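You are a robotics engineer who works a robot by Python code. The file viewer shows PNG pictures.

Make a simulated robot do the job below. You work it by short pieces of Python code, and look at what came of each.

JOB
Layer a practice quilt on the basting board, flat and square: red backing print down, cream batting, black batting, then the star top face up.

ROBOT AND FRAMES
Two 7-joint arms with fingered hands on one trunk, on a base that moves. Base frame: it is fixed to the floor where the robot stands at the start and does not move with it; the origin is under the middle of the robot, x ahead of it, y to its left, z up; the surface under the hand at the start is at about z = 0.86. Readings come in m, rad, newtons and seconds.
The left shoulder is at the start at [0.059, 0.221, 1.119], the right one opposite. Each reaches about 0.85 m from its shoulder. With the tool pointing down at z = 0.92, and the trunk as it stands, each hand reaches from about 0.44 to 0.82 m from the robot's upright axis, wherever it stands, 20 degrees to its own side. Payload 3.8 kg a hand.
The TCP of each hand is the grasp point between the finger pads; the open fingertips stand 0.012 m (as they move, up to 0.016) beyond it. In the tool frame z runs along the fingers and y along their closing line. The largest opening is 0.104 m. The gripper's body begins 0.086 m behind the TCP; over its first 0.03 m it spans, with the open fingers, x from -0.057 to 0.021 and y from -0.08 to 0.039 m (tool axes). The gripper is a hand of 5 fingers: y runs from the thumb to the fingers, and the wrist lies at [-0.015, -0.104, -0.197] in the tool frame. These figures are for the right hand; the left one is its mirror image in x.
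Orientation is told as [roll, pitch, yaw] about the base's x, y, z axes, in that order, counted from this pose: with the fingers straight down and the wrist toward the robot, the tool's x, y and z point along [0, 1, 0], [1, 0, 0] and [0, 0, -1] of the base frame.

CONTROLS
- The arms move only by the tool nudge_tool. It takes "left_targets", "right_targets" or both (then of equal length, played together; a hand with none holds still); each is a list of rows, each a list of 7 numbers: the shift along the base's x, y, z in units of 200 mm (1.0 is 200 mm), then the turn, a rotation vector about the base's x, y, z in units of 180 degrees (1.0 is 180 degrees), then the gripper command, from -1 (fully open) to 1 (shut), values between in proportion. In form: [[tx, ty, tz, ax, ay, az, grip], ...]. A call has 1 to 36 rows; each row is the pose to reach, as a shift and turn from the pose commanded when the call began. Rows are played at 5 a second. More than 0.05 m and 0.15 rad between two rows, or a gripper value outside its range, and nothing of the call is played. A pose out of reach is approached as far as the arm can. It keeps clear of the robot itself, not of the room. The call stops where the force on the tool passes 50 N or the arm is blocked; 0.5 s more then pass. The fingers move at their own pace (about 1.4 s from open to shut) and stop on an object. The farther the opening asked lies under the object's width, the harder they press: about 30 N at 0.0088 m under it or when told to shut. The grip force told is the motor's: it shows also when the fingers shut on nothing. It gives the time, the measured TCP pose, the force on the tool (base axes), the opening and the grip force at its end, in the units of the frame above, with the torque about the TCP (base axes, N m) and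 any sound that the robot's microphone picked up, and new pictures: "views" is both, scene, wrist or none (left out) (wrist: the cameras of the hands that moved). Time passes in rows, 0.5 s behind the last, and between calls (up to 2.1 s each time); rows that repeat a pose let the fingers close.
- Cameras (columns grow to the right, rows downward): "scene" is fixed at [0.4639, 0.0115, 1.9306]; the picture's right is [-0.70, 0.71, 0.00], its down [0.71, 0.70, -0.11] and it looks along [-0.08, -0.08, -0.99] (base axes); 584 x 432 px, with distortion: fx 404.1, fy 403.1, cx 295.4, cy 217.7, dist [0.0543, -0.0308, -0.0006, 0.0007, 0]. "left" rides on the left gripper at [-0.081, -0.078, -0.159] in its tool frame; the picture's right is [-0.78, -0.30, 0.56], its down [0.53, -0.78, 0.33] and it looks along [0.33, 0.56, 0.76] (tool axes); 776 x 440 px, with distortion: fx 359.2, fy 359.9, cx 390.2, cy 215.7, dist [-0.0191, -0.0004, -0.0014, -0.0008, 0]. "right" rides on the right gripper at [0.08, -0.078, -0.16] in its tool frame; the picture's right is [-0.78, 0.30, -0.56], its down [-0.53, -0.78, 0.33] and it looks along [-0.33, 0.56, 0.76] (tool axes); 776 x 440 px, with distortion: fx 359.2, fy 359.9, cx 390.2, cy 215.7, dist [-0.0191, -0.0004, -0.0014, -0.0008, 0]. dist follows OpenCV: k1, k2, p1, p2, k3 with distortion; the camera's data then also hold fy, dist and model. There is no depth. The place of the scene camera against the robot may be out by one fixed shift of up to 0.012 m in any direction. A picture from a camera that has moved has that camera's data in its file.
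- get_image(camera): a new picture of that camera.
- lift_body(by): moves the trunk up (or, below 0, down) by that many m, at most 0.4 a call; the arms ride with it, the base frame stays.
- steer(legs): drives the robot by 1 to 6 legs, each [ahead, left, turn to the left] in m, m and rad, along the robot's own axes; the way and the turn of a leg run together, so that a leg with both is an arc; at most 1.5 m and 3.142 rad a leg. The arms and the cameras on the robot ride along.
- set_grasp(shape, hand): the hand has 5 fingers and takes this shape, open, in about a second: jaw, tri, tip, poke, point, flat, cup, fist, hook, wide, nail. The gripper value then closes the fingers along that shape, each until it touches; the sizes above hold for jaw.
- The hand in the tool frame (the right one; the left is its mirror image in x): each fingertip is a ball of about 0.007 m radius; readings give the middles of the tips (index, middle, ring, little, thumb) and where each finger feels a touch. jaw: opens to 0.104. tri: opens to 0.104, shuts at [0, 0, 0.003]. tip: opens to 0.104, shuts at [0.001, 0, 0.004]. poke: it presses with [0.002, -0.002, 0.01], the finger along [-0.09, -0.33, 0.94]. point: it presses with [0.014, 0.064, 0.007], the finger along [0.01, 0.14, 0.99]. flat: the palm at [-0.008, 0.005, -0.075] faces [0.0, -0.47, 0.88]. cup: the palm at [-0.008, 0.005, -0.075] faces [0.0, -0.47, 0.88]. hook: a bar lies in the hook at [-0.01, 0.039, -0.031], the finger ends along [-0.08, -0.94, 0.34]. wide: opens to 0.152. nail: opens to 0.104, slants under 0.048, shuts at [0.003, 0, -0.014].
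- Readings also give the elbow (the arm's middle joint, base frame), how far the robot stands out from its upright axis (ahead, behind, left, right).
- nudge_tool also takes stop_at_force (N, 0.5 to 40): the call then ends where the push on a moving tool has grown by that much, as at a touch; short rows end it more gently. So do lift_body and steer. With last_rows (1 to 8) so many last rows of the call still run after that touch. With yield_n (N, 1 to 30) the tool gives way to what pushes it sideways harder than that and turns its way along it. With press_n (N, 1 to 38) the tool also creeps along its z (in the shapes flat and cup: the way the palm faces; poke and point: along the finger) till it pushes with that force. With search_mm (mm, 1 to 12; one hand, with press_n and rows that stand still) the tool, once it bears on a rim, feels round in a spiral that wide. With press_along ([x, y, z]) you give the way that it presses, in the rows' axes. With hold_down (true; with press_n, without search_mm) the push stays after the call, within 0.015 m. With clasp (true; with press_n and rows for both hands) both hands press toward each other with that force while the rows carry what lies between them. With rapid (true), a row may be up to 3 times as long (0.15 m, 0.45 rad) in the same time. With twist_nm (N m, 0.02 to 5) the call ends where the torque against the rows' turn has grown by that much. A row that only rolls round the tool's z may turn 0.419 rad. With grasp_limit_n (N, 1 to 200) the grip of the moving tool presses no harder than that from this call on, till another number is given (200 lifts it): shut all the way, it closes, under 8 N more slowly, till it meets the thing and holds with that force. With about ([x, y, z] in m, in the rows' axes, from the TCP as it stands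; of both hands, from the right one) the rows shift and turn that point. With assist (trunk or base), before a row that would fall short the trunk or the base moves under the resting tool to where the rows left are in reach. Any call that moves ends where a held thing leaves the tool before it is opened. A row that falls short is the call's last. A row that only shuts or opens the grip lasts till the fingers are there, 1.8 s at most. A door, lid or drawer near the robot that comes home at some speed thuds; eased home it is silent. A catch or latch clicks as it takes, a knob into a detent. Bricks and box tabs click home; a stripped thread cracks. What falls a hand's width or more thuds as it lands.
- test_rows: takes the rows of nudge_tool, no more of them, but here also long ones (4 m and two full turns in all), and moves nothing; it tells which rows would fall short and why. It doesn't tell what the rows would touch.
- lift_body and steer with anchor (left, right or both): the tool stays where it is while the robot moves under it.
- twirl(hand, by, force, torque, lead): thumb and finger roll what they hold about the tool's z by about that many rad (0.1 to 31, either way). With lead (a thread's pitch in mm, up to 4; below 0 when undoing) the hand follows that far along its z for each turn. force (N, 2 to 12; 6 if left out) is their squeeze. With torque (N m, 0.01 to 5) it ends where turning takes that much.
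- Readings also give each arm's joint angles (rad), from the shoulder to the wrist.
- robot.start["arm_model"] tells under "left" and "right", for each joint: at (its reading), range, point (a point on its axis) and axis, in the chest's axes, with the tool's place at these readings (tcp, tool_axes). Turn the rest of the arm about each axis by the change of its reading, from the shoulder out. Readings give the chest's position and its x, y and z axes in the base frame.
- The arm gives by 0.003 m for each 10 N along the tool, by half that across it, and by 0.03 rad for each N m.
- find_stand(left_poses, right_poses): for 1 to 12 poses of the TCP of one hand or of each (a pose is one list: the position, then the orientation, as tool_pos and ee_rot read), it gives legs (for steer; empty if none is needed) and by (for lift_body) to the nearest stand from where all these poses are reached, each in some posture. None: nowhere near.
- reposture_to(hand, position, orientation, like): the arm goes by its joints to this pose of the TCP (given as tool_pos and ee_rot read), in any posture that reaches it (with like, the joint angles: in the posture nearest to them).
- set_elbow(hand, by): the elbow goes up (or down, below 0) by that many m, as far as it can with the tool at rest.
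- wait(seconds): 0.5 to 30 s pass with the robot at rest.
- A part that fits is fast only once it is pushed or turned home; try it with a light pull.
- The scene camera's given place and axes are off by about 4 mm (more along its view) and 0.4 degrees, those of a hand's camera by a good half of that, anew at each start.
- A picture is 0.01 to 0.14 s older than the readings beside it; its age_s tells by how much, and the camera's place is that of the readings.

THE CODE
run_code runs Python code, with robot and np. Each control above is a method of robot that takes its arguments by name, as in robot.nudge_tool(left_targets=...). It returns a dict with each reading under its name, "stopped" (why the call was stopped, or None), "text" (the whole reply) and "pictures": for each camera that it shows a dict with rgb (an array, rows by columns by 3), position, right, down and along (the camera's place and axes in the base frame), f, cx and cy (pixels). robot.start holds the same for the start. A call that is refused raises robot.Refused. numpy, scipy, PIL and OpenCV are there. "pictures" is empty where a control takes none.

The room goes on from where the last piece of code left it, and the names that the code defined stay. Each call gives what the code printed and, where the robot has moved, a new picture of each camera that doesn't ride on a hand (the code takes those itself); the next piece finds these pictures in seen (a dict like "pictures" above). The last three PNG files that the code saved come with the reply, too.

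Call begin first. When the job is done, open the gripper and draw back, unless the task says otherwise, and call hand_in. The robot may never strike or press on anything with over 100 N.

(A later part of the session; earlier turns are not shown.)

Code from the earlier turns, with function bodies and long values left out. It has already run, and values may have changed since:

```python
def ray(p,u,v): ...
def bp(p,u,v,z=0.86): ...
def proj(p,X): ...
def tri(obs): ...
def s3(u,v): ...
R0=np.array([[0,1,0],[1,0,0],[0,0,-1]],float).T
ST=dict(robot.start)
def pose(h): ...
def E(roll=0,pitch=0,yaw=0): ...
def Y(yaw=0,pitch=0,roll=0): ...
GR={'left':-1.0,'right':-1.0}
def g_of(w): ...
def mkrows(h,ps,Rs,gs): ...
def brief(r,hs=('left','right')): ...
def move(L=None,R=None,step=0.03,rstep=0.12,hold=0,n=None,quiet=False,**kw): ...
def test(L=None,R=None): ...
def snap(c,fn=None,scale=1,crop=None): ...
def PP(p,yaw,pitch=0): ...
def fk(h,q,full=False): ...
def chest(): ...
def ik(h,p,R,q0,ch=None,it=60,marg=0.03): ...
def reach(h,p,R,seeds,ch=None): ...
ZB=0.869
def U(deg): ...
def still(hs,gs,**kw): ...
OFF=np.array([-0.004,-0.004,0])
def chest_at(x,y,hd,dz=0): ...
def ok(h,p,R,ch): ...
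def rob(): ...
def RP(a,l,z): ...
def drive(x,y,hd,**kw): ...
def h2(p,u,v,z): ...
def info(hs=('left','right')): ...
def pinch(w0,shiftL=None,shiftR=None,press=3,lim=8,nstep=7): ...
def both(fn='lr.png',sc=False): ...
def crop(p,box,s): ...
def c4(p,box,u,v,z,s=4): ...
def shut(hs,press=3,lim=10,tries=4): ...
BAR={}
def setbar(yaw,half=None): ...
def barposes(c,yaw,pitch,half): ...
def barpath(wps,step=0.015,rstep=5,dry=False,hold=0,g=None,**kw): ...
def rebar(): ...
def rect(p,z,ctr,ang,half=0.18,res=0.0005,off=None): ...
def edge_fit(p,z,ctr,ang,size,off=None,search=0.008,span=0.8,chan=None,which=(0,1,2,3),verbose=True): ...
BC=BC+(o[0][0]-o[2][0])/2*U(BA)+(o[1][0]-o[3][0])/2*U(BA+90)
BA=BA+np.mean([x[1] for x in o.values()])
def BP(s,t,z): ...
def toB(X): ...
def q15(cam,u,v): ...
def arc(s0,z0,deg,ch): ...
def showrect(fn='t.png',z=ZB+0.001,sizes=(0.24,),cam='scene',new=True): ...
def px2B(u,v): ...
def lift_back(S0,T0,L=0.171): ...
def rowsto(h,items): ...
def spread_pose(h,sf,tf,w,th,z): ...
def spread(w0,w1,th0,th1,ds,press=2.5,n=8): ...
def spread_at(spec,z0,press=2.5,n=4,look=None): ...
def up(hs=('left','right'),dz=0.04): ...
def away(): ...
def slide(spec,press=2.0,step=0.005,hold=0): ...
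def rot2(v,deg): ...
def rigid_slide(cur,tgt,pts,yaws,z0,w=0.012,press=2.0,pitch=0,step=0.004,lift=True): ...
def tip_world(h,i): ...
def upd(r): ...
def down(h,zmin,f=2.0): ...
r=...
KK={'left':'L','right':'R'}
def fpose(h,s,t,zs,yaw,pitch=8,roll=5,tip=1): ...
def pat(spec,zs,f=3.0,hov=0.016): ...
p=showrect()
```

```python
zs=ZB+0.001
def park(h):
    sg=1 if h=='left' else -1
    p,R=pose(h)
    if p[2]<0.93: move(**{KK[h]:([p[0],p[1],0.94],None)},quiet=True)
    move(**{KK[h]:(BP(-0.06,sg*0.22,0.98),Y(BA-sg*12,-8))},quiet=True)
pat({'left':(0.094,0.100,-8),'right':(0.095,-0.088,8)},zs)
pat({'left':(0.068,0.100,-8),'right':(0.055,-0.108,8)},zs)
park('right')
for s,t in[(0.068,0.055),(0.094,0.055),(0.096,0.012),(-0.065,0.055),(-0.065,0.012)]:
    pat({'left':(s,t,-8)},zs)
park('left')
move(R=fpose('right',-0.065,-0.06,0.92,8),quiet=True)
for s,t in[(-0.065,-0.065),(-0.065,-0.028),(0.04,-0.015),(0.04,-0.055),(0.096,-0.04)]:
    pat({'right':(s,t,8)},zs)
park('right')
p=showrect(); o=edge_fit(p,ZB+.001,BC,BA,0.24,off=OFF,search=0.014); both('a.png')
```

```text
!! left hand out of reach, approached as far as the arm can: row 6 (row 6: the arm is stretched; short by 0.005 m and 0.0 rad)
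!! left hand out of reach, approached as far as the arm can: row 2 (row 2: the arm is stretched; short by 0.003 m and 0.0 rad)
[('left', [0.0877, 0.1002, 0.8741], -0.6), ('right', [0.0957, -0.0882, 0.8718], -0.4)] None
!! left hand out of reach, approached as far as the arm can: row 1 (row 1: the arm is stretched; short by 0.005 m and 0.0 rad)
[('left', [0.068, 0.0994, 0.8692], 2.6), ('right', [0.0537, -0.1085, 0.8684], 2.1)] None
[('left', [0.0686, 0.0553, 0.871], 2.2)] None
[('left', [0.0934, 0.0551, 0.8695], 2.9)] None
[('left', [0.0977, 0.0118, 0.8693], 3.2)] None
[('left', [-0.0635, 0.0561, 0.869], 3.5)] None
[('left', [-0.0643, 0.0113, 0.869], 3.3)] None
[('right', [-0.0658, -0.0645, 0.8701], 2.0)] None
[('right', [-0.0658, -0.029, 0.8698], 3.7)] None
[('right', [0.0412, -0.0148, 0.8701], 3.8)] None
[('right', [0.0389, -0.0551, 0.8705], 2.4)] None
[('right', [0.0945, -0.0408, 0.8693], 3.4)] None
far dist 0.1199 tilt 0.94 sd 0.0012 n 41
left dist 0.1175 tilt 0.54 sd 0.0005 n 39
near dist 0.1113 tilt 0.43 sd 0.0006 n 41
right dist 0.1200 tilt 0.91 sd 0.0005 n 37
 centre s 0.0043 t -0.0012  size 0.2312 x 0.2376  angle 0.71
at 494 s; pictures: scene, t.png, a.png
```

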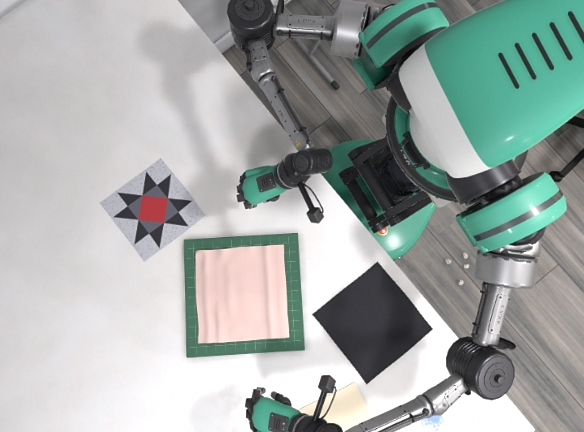

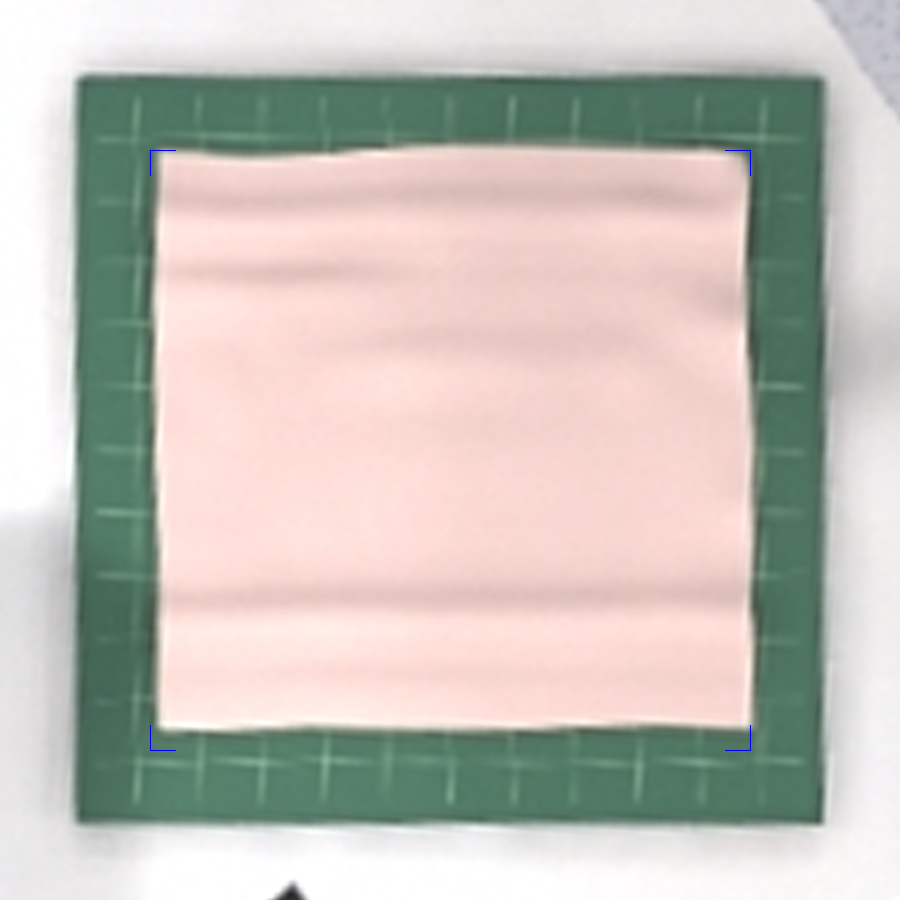

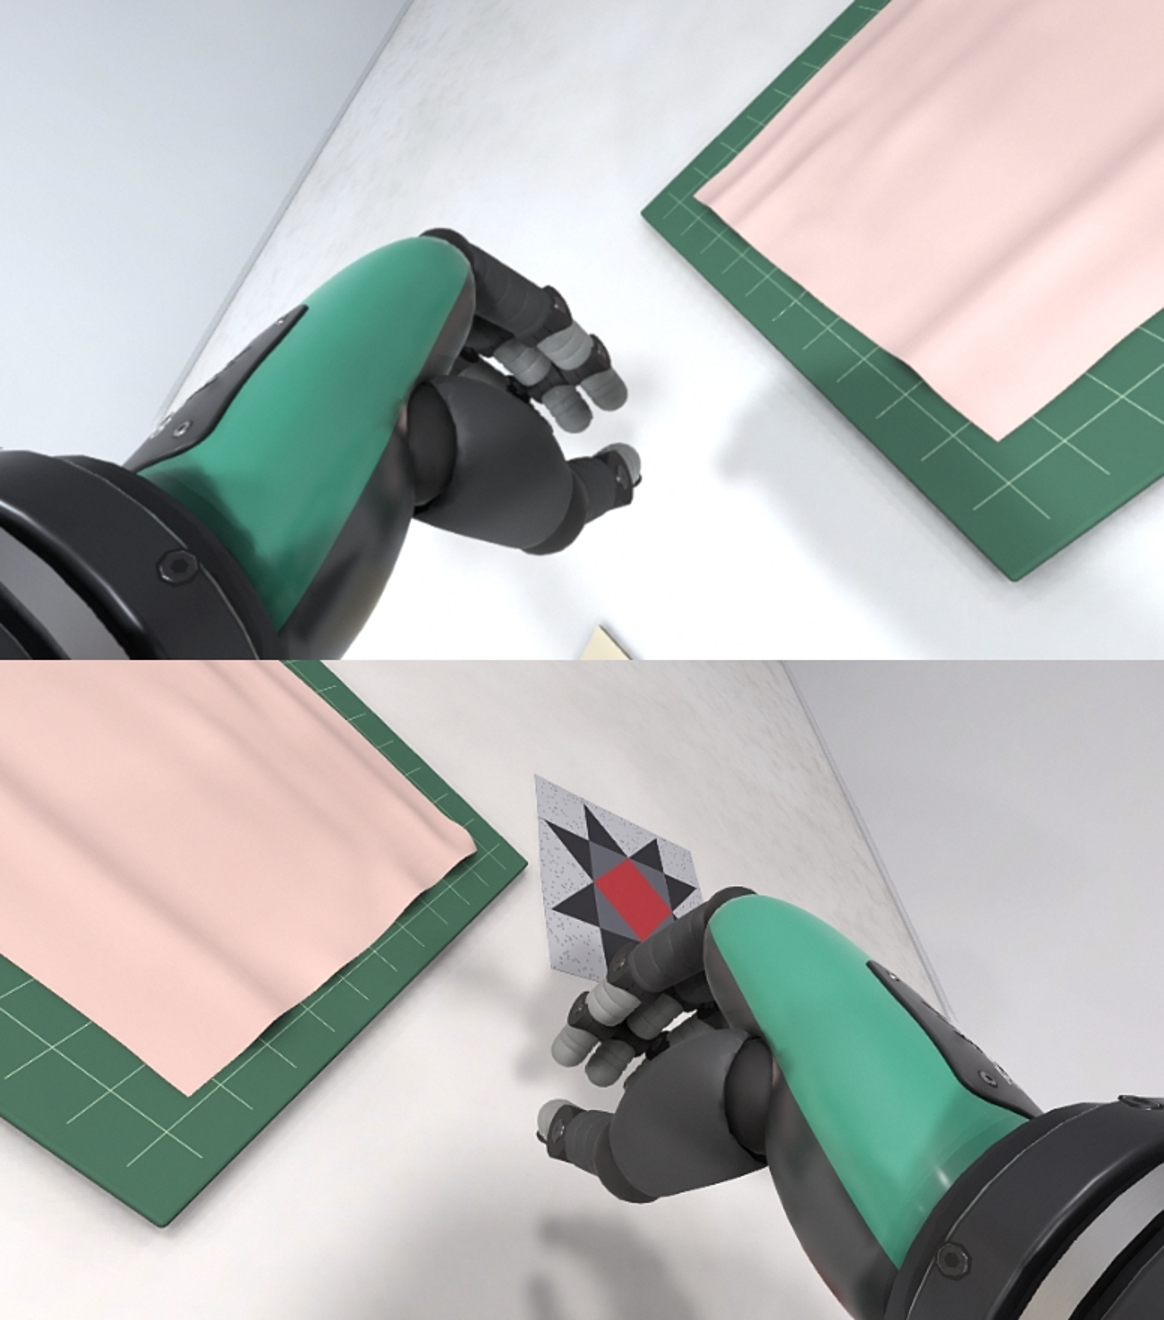

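```python
for t in (0.085,0.0,-0.095):
    print('t',t)
    for yl,yr in [(-20,45),(-30,35)]:
        L=fpose('left',-0.092,t,zs,yl,pitch=4,roll=3); R=fpose('right',0.108,t,zs,yr,pitch=2,roll=3)
        a_={h+'_targets':mkrows(h,[x[0]],[x[1]],[0]) for h,x in(('left',L),('right',R))}
        print(yl,yr,robot.test_rows(**a_)['text'].split('\nleft fingertips')[0])
        cl=L[0]+L[1].as_matrix()@R0@np.array([-0.081,-0.078,-0.159]); cr=R[0]+R[1].as_matrix()@R0@np.array([0.08,-0.078,-0.16])
        print('   right cam',toB(cr),'left palm',toB(L[0]+L[1].as_matrix()@R0@np.array([0.01,0.02,-0.1])),'left wrist',toB(L[0]+L[1].as_matrix()@R0@np.array([0.015,-0.104,-0.197])),'left cam',toB(cl),'right wrist',toB(R[0]+R[1].as_matrix()@R0@np.array([-0.015,-0.104,-0.197])))
```

```text
t 0.085
-20 45 right hand would fall short: row 1 (row 1: the arm is stretched; short by 0.034 m and 0.052 rad; the last pose is in reach with the trunk moved by -0.1 m; with assist the robot looks for a place from which the rows are in reach)
   right cam [-0.0106  0.0822  1.0505] left palm [-0.0774  0.0853  0.982 ] left wrist [-0.1838  0.1347  1.087 ] left cam [-0.1951  0.0347  1.0523] right wrist [ 0.0403 -0.0038  1.0834]
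-30 35 right hand would fall short: row 1 (row 1: the arm is stretched; short by 0.038 m and 0.052 rad; the last pose is in reach with the trunk moved by -0.15 m; with assist the robot looks for a place from which the rows are in reach)
   right cam [-0.0093  0.1028  1.0505] left palm [-0.0775  0.0827  0.982 ] left wrist [-0.1738  0.1499  1.087 ] left cam [-0.2023  0.0534  1.0523] right wrist [0.0259 0.0093 1.0834]
t 0.0
-20 45 every row is in reach
   right cam [-0.0106 -0.0028  1.0505] left palm [-0.0774  0.0003  0.982 ] left wrist [-0.1838  0.0497  1.087 ] left cam [-0.1951 -0.0503  1.0523] right wrist [ 0.0403 -0.0888  1.0834]
-30 35 every row is in reach
   right cam [-0.0093  0.0178  1.0505] left palm [-0.0775 -0.0023  0.982 ] left wrist [-0.1738  0.0649  1.087 ] left cam [-0.2023 -0.0316  1.0523] right wrist [ 0.0259 -0.0757  1.0834]
t -0.095
-20 45 every row is in reach
   right cam [-0.0106 -0.0978  1.0505] left palm [-0.0774 -0.0947  0.982 ] left wrist [-0.1838 -0.0453  1.087 ] left cam [-0.1951 -0.1453  1.0523] right wrist [ 0.0403 -0.1838  1.0834]
-30 35 every row is in reach
   right cam [-0.0093 -0.0772  1.0505] left palm [-0.0775 -0.0973  0.982 ] left wrist [-0.1738 -0.0301  1.087 ] left cam [-0.2023 -0.1266  1.0523] right wrist [ 0.0259 -0.1707  1.0834]
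at 494 s; pictures: scene
```

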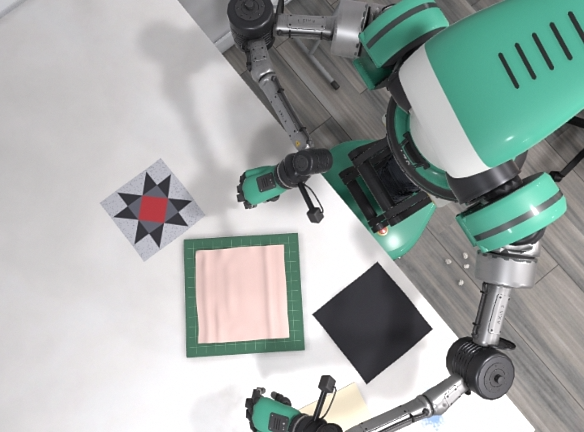

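```python
def stretch(spec,pulls,zs,forces,look=None):
    """spec hand->(s,t,yaw,pitch); pulls hand->(ds,dt)"""
    P=lambda z:{KK[h]:fpose(h,v[0],v[1],z,v[2],pitch=v[3],roll=3) for h,v in spec.items()}
    move(**P(zs+0.05),quiet=True); move(**P(zs+0.004),step=0.01,quiet=True)
    for h in spec:
        r=upd(robot.nudge_tool(**{h+'_targets':[[0]*6+[GR[h]]]*8},press_n=forces[h],press_along=[0,0,-1]))
        print(h,np.round(toB(tip_world(h,1))-[0,0,0.0085],4),ST[h+'_wrist_force'],r.get(h+'_mean force'))
    if look: both(look)
    slide({h:(v[0],v[1],0) for h,v in pulls.items()},press=None,step=0.002,hold=1)
    up(spec.keys(),0.05)
move(R=(BP(0.06,-0.12,0.96),Y(BA+35,-3)),quiet=True)
stretch({'left':(-0.095,0.03,-20,4),'right':(0.108,0.025,40,2)},{'left':(-0.008,0),'right':(0.006,0)},zs,{'left':3,'right':3},look='a.png')
park('left');park('right')
p=showrect(); o=edge_fit(p,ZB+.001,BC,BA,0.24,off=OFF,search=0.014)
```

```text
left [-0.0955  0.0299  0.8719] [-0.1, 0.2, 3.0] [-0.05, -0.28, 1.18]
right [0.1081 0.0244 0.8692] [1.6, -0.9, 3.3] [0.4, -0.23, 1.26]
left p [0.5372 0.0627 0.8835] rot [ -2.6   3.6 -61.9] F [1.5, -1.5, 4.5] w 0.0123 gf 0.2
right p [ 0.6995 -0.0792  0.8825] rot [ 3.1  1.7 -1.9] F [-0.6, 0.8, 4.3] w 0.0105 gf 0.0
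far dist 0.1203 tilt 0.67 sd 0.0017 n 41
left dist 0.1170 tilt 0.28 sd 0.0004 n 39
near dist 0.1123 tilt 0.32 sd 0.0007 n 41
right dist 0.1186 tilt 0.26 sd 0.0007 n 39
 centre s 0.0040 t -0.0008  size 0.2326 x 0.2356  angle 0.38
at 511 s; pictures: scene, a.png, t.png
```

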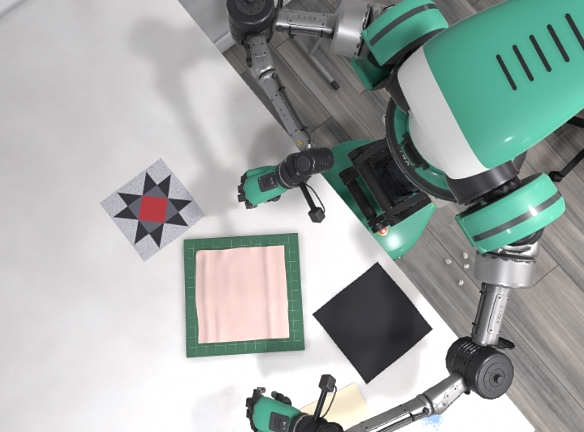

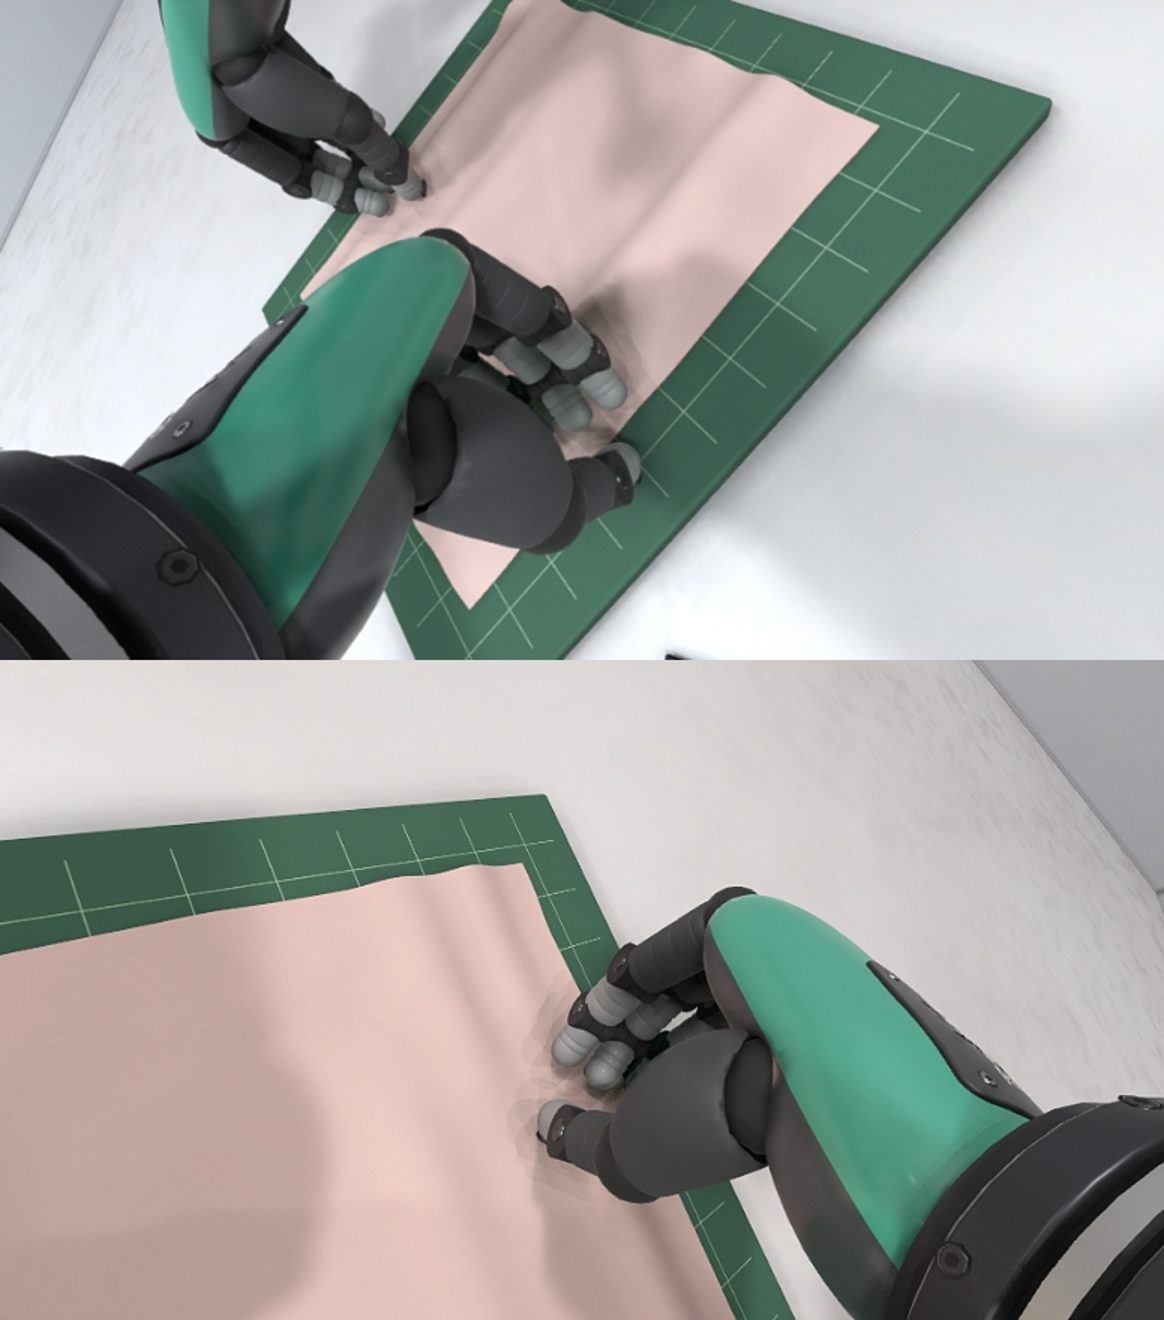

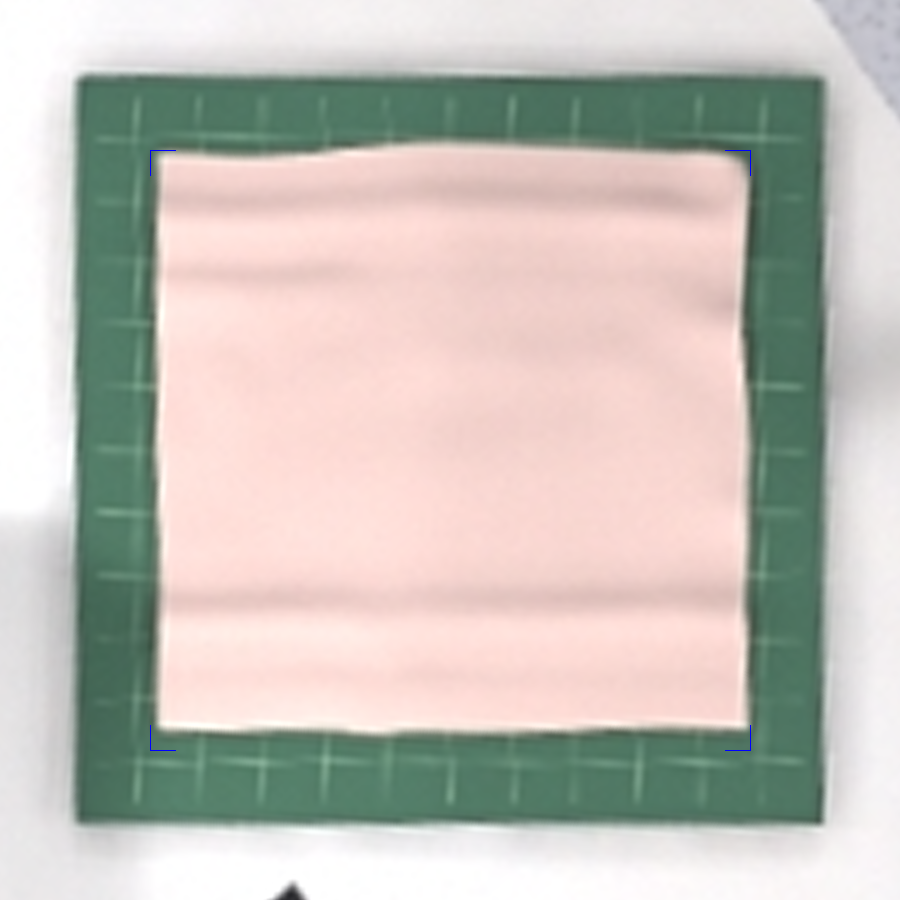

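```python
move(R=(BP(0.06,-0.14,0.96),Y(BA+25,-3)),quiet=True)
stretch({'left':(-0.095,-0.085,-25,4),'right':(0.107,-0.108,25,6)},{'left':(-0.011,0.002),'right':(0.003,-0.002)},zs,{'left':4,'right':1.5},look='a.png')
park('left');park('right')
p=showrect(); o=edge_fit(p,ZB+.001,BC,BA,0.24,off=OFF,search=0.014); snap('right','r.png',2)
```

```text
left [-0.0925 -0.0848  0.8692] [0.7, -0.3, 3.2] [0.42, -0.13, 2.11]
right [ 0.1077 -0.1081  0.8698] [0.4, -0.6, 2.1] [0.22, 0.06, 0.68]
left p [ 0.4612 -0.0209  0.8835] rot [ -2.7   3.7 -67.2] F [1.5, -1.0, 4.7] w 0.0125 gf 0.0
right p [ 0.6106 -0.177   0.8823] rot [  2.8   6.4 -16.9] F [-1.2, 1.0, 2.9] w 0.012 gf 0.1
far dist 0.1149 tilt -0.04 sd 0.0012 n 41
left dist 0.1158 tilt -1.62 sd 0.0004 n 38
near dist 0.1169 tilt -2.11 sd 0.0006 n 41
right dist 0.1202 tilt -1.40 sd 0.0004 n 37
 centre s -0.0010 t -0.0022  size 0.2318 x 0.2360  angle -1.29
at 528 s; pictures: scene, a.png, t.png, r.png
```

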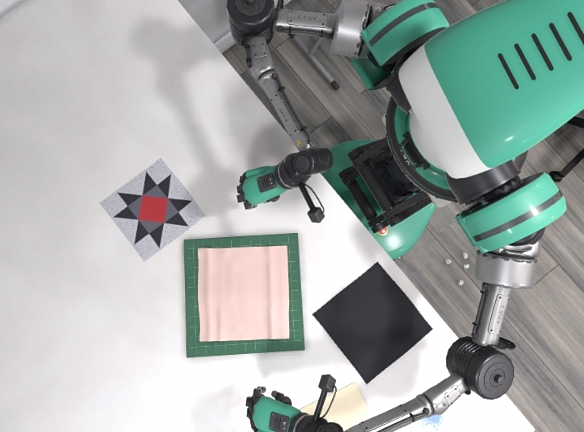

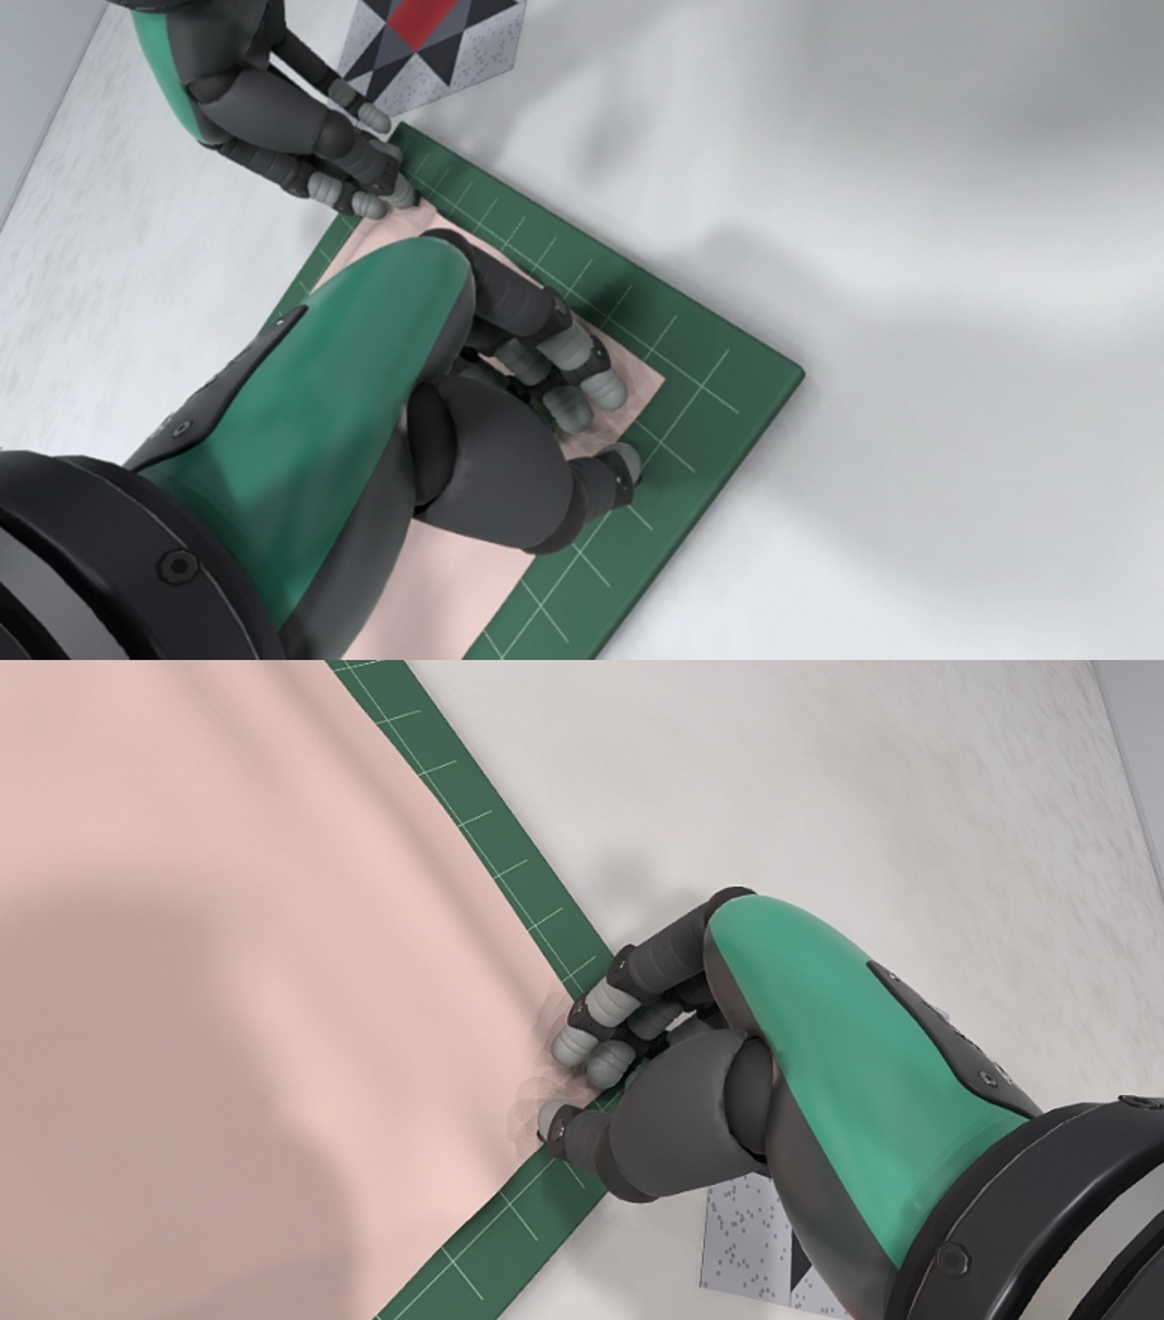

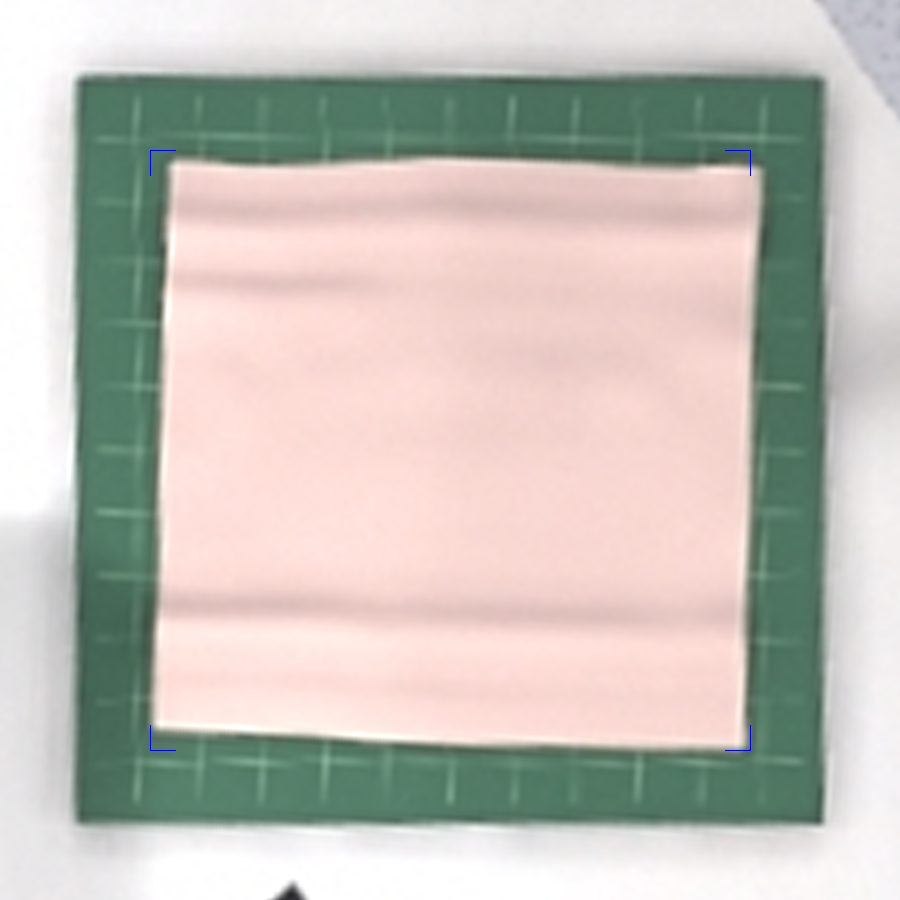

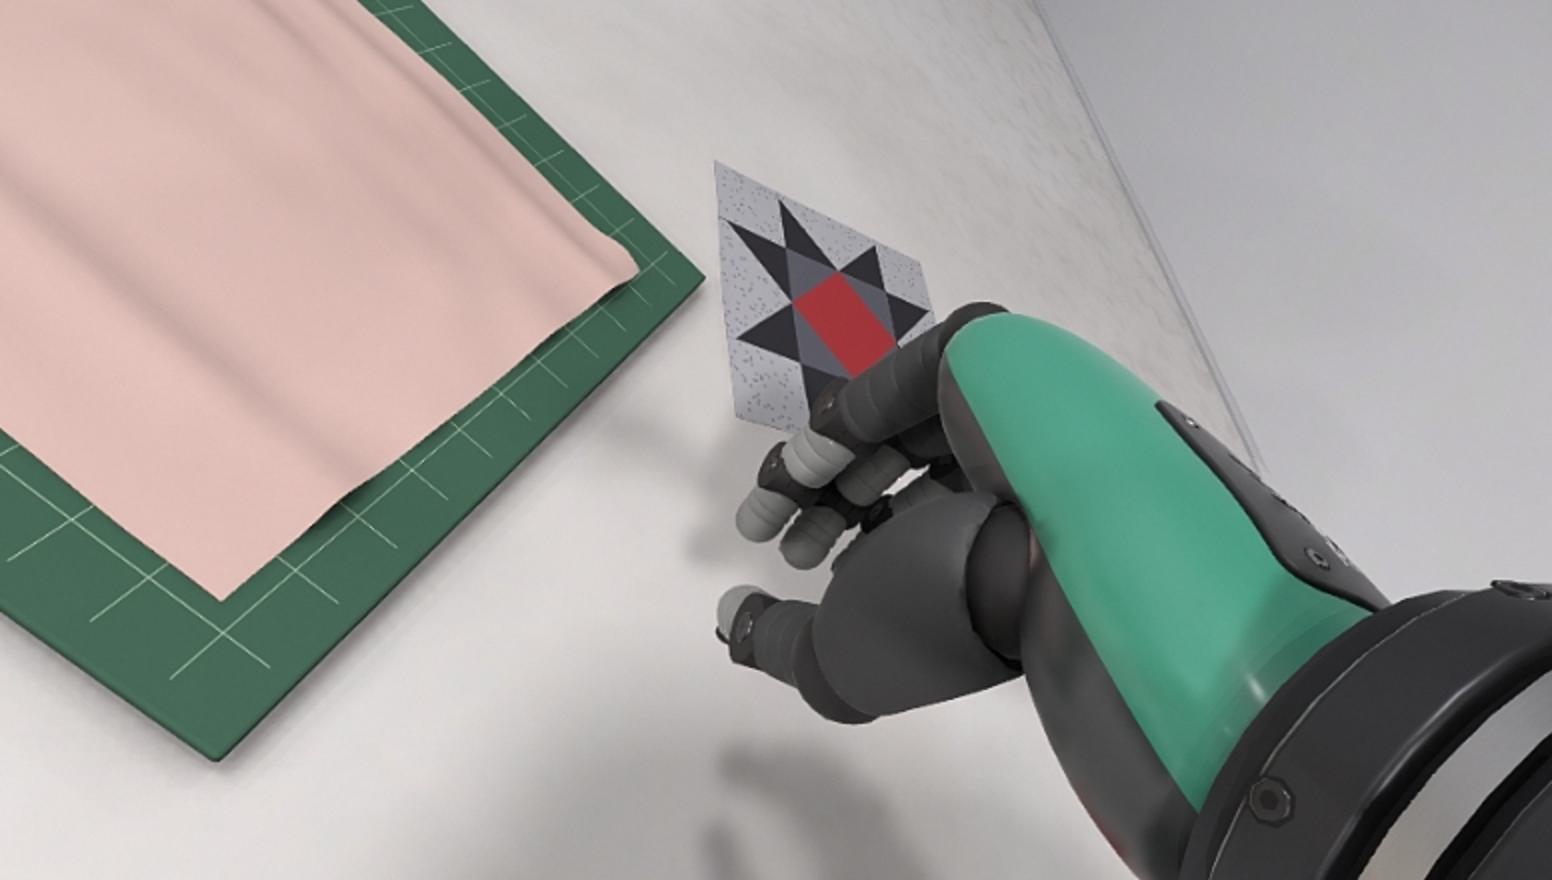

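```python
move(L=(None,None,g_of(0.055)),hold=2,quiet=True)
L=fpose('left',0.103,0.092,zs,-15,pitch=1.5,roll=3); R=fpose('right',-0.095,0.085,zs,35,pitch=4,roll=3)
a_={h+'_targets':mkrows(h,[x[0]],[x[1]],[0]) for h,x in(('left',L),('right',R))}
print(robot.test_rows(**a_)['text'].split('\nleft fingertips')[0])
print('left cam',toB(L[0]+L[1].as_matrix()@R0@np.array([-0.081,-0.078,-0.159])),'left wrist',toB(L[0]+L[1].as_matrix()@R0@np.array([0.015,-0.104,-0.197])))
print('right cam',toB(R[0]+R[1].as_matrix()@R0@np.array([0.08,-0.078,-0.16])),'right palm',toB(R[0]+R[1].as_matrix()@R0@np.array([-0.01,0.02,-0.1])),'right wrist',toB(R[0]+R[1].as_matrix()@R0@np.array([-0.015,-0.104,-0.197])))
```

```text
every row is in reach
left cam [-0.0233  0.0394  1.0496] left wrist [-0.0222  0.1404  1.0832]
right cam [-0.2071  0.1073  1.0531] right palm [-0.081   0.0898  0.9818] right wrist [-0.171   0.0144  1.0868]
at 530 s; pictures: scene
```

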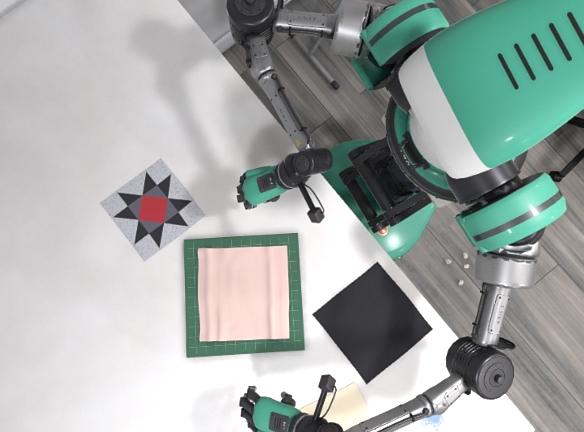

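```python
move(L=(None,None,g_of(0.012)),R=(None,None,g_of(0.06)),hold=2,quiet=True)
for t in(0.085,0.075,0.065):
    L=fpose('left',-0.095,t+0.01,zs,-25,pitch=4,roll=3); R=fpose('right',0.103,t,zs+0.04,45,pitch=1,roll=3)
    a_={h+'_targets':mkrows(h,[x[0]],[x[1]],[0]) for h,x in(('left',L),('right',R))}
    print(t,robot.test_rows(**a_)['text'].split('\nleft fingertips')[0])
    print('right cam',toB(R[0]+R[1].as_matrix()@R0@np.array([0.08,-0.078,-0.16])))
```

```text
0.085 every row is in reach
right cam [-0.0337  0.0635  1.089 ]
0.075 every row is in reach
right cam [-0.0337  0.0535  1.089 ]
0.065 every row is in reach
right cam [-0.0337  0.0435  1.089 ]
at 531 s; pictures: scene
```

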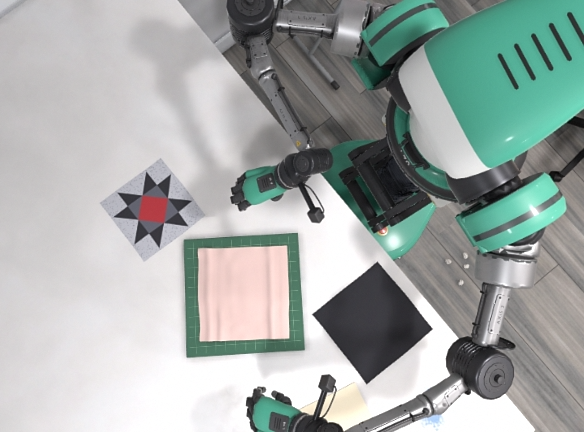

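```python
move(R=(BP(0.05,-0.08,0.96),Y(BA+40,-3)),quiet=True)
stretch({'left':(-0.098,0.098,-25,4),'right':(0.104,0.083,45,1)},{'left':(-0.009,0.001),'right':(0.003,0.002)},zs,{'left':3.5,'right':2.5})
park('left');park('right')
p=showrect(); o=edge_fit(p,ZB+.001,BC,BA,0.24,off=OFF,search=0.014); both('a.png')
```

```text
!! right hand out of reach, approached as far as the arm can: row 5 (row 5: the arm is stretched; short by 0.003 m and 0.0 rad)
!! right hand out of reach, approached as far as the arm can: row 5 (row 5: the arm is stretched; short by 0.009 m and 0.0 rad)
left [-0.0987  0.0997  0.8699] [-0.7, 0.6, 5.0] [0.05, -0.07, 1.88]
right [0.1028 0.082  0.876 ] [-0.8, 0.1, -0.4] [0.08, -0.05, 0.15]
!! right hand out of reach, approached as far as the arm can: row 3 (row 3: joint 2 at its end (1 is at the shoulder); short by 0.003 m and 0.0 rad)
left p [0.5836 0.1152 0.8832] rot [ -2.9   3.9 -66.8] F [1.2, -2.0, 5.9] w 0.0128 gf 0.0
right p [ 0.7039 -0.0361  0.8899] rot [3.1 0.5 3.3] F [-0.1, 0.2, 1.0] w 0.0594 gf 0.1
far dist 0.1144 tilt -0.59 sd 0.0015 n 41
left dist 0.1164 tilt -1.69 sd 0.0005 n 40
near dist 0.1177 tilt -1.13 sd 0.0004 n 37
right dist 0.1199 tilt -1.43 sd 0.0004 n 36
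 centre s -0.0016 t -0.0018  size 0.2321 x 0.2363  angle -1.21
at 548 s; pictures: scene, t.png, a.png
```

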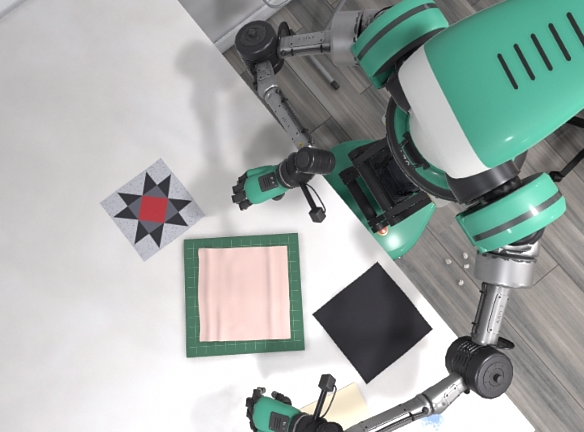

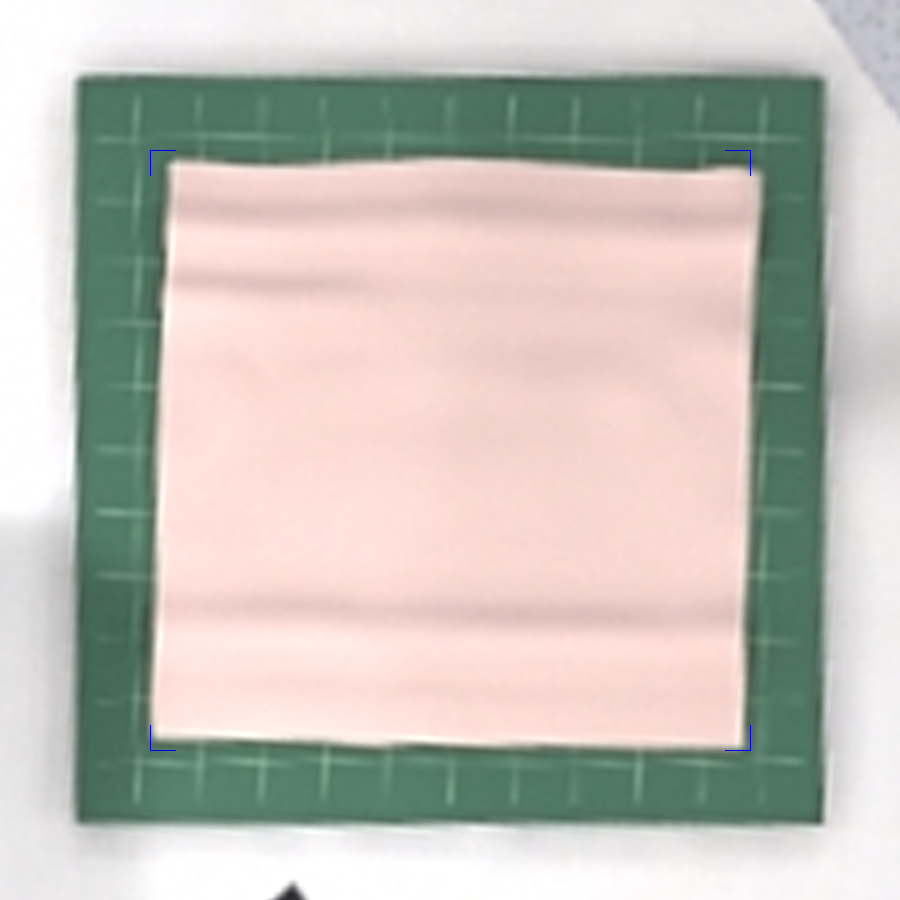

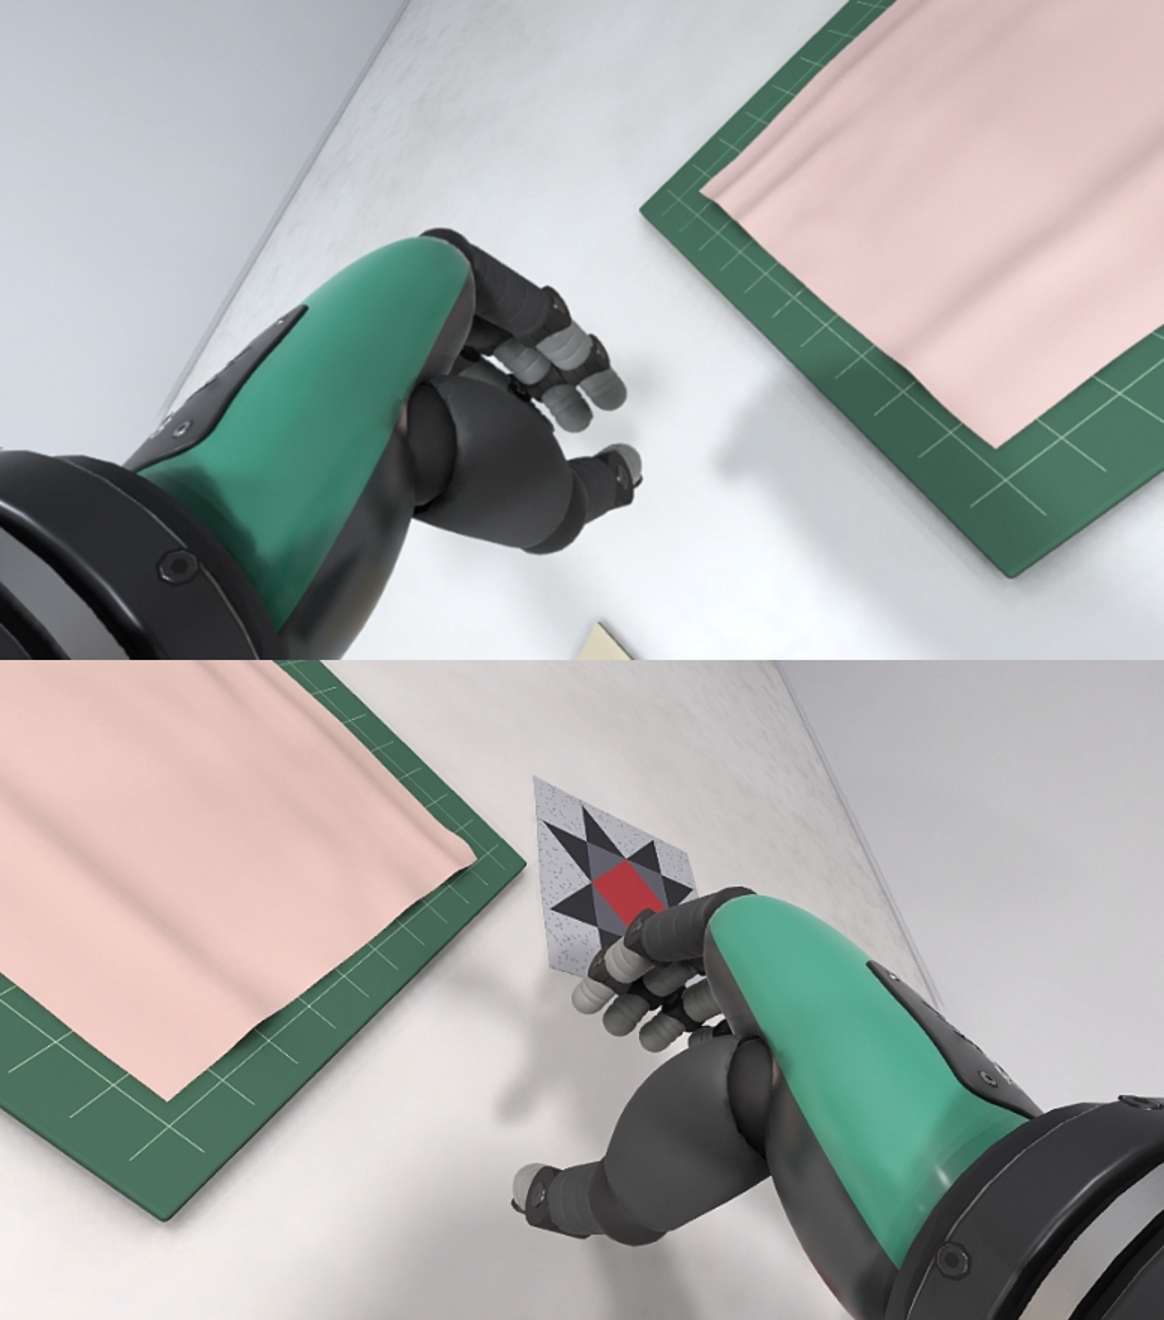

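```python
r=upd(robot.set_elbow(hand='right',by=0.06)); print(ST['right_elbow'],ST['left_elbow'])
move(L=(None,None,g_of(0.055)),R=(None,None,g_of(0.055)),hold=2,quiet=True)
stretch({'left':(0.103,0.095,-12,1.5),'right':(0.100,-0.10,12,1.5)},{'left':(0.006,0.004),'right':(0.009,0.004)},zs,{'left':2.5,'right':2.5})
park('left');park('right')
p=showrect(); o=edge_fit(p,ZB+.001,BC,BA,0.24,off=OFF,search=0.014)
```

```text
[0.1733, -0.406, 1.1099] [0.3497, 0.4047, 1.0863]
left [0.1045 0.0946 0.8685] [0.9, 0.4, 3.9] [0.09, -0.04, 0.91]
right [ 0.0984 -0.1019  0.8703] [0.8, 0.7, 2.7] [0.29, -0.09, 1.23]
left p [ 0.7269 -0.0132  0.8834] rot [ -2.9   1.3 -53.9] F [-0.4, 0.8, 2.3] w 0.054 gf 0.0
right p [ 0.6008 -0.153   0.884 ] rot [  3.1   1.3 -30. ] F [-0.9, 0.5, 4.1] w 0.0559 gf 0.2
far dist 0.1175 tilt 0.44 sd 0.0011 n 41
left dist 0.1179 tilt -0.01 sd 0.0004 n 38
near dist 0.1152 tilt -0.06 sd 0.0003 n 35
right dist 0.1190 tilt -0.17 sd 0.0004 n 39
 centre s 0.0011 t -0.0006  size 0.2328 x 0.2368  angle 0.05
at 564 s; pictures: scene, t.png
```

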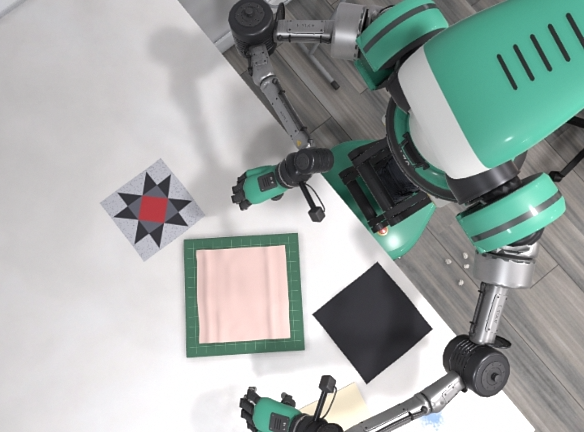

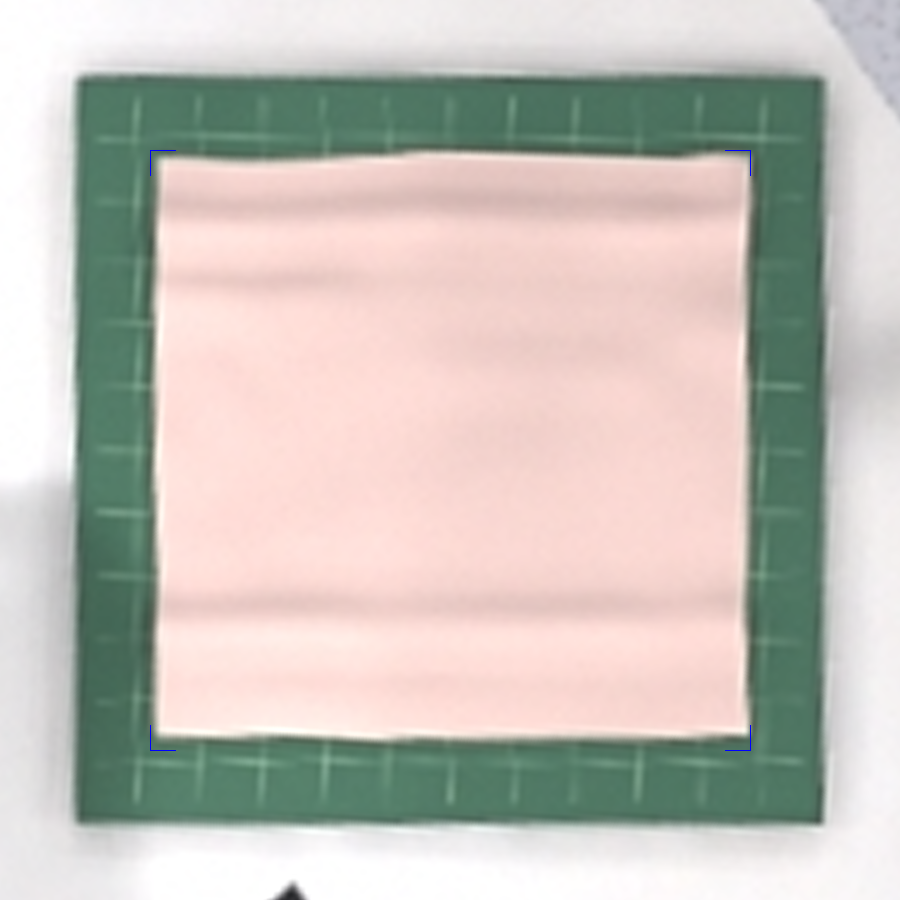

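```python
print(BAR)
snap('scene','s.png',2);info()
```

```text
{'c': array([0.5367, 0.0338, 1.    ]), 'yaw': np.float64(-43.285017038972285), 'pitch': -10, 'half': 0.2, 'Rl': Rotation.from_matrix(array([[ 0.9791,  0.2033, -0.0077],
                            [-0.2033,  0.9791, -0.0025],
                            [ 0.007 ,  0.004 ,  1.    ]])), 'Rr': Rotation.from_matrix(array([[ 0.9786, -0.2058, -0.0006],
                            [ 0.2058,  0.9786, -0.0022],
                            [ 0.001 ,  0.002 ,  1.    ]]))}
left w 0.0547 gf 0.1 idx [-0.0063, 0.034, 0.0046] mid [0.011, 0.0348, 0.0043] th [0.0, -0.0351, 0.0036] elb [0.3513, 0.4007, 1.0773]
right w 0.0566 gf 0.1 idx [0.0055, 0.0348, 0.0041] mid [-0.0109, 0.0348, 0.004] th [0.0001, -0.0348, 0.0029] elb [0.1704, -0.4108, 1.1082]
at 564 s; pictures: s.png
```

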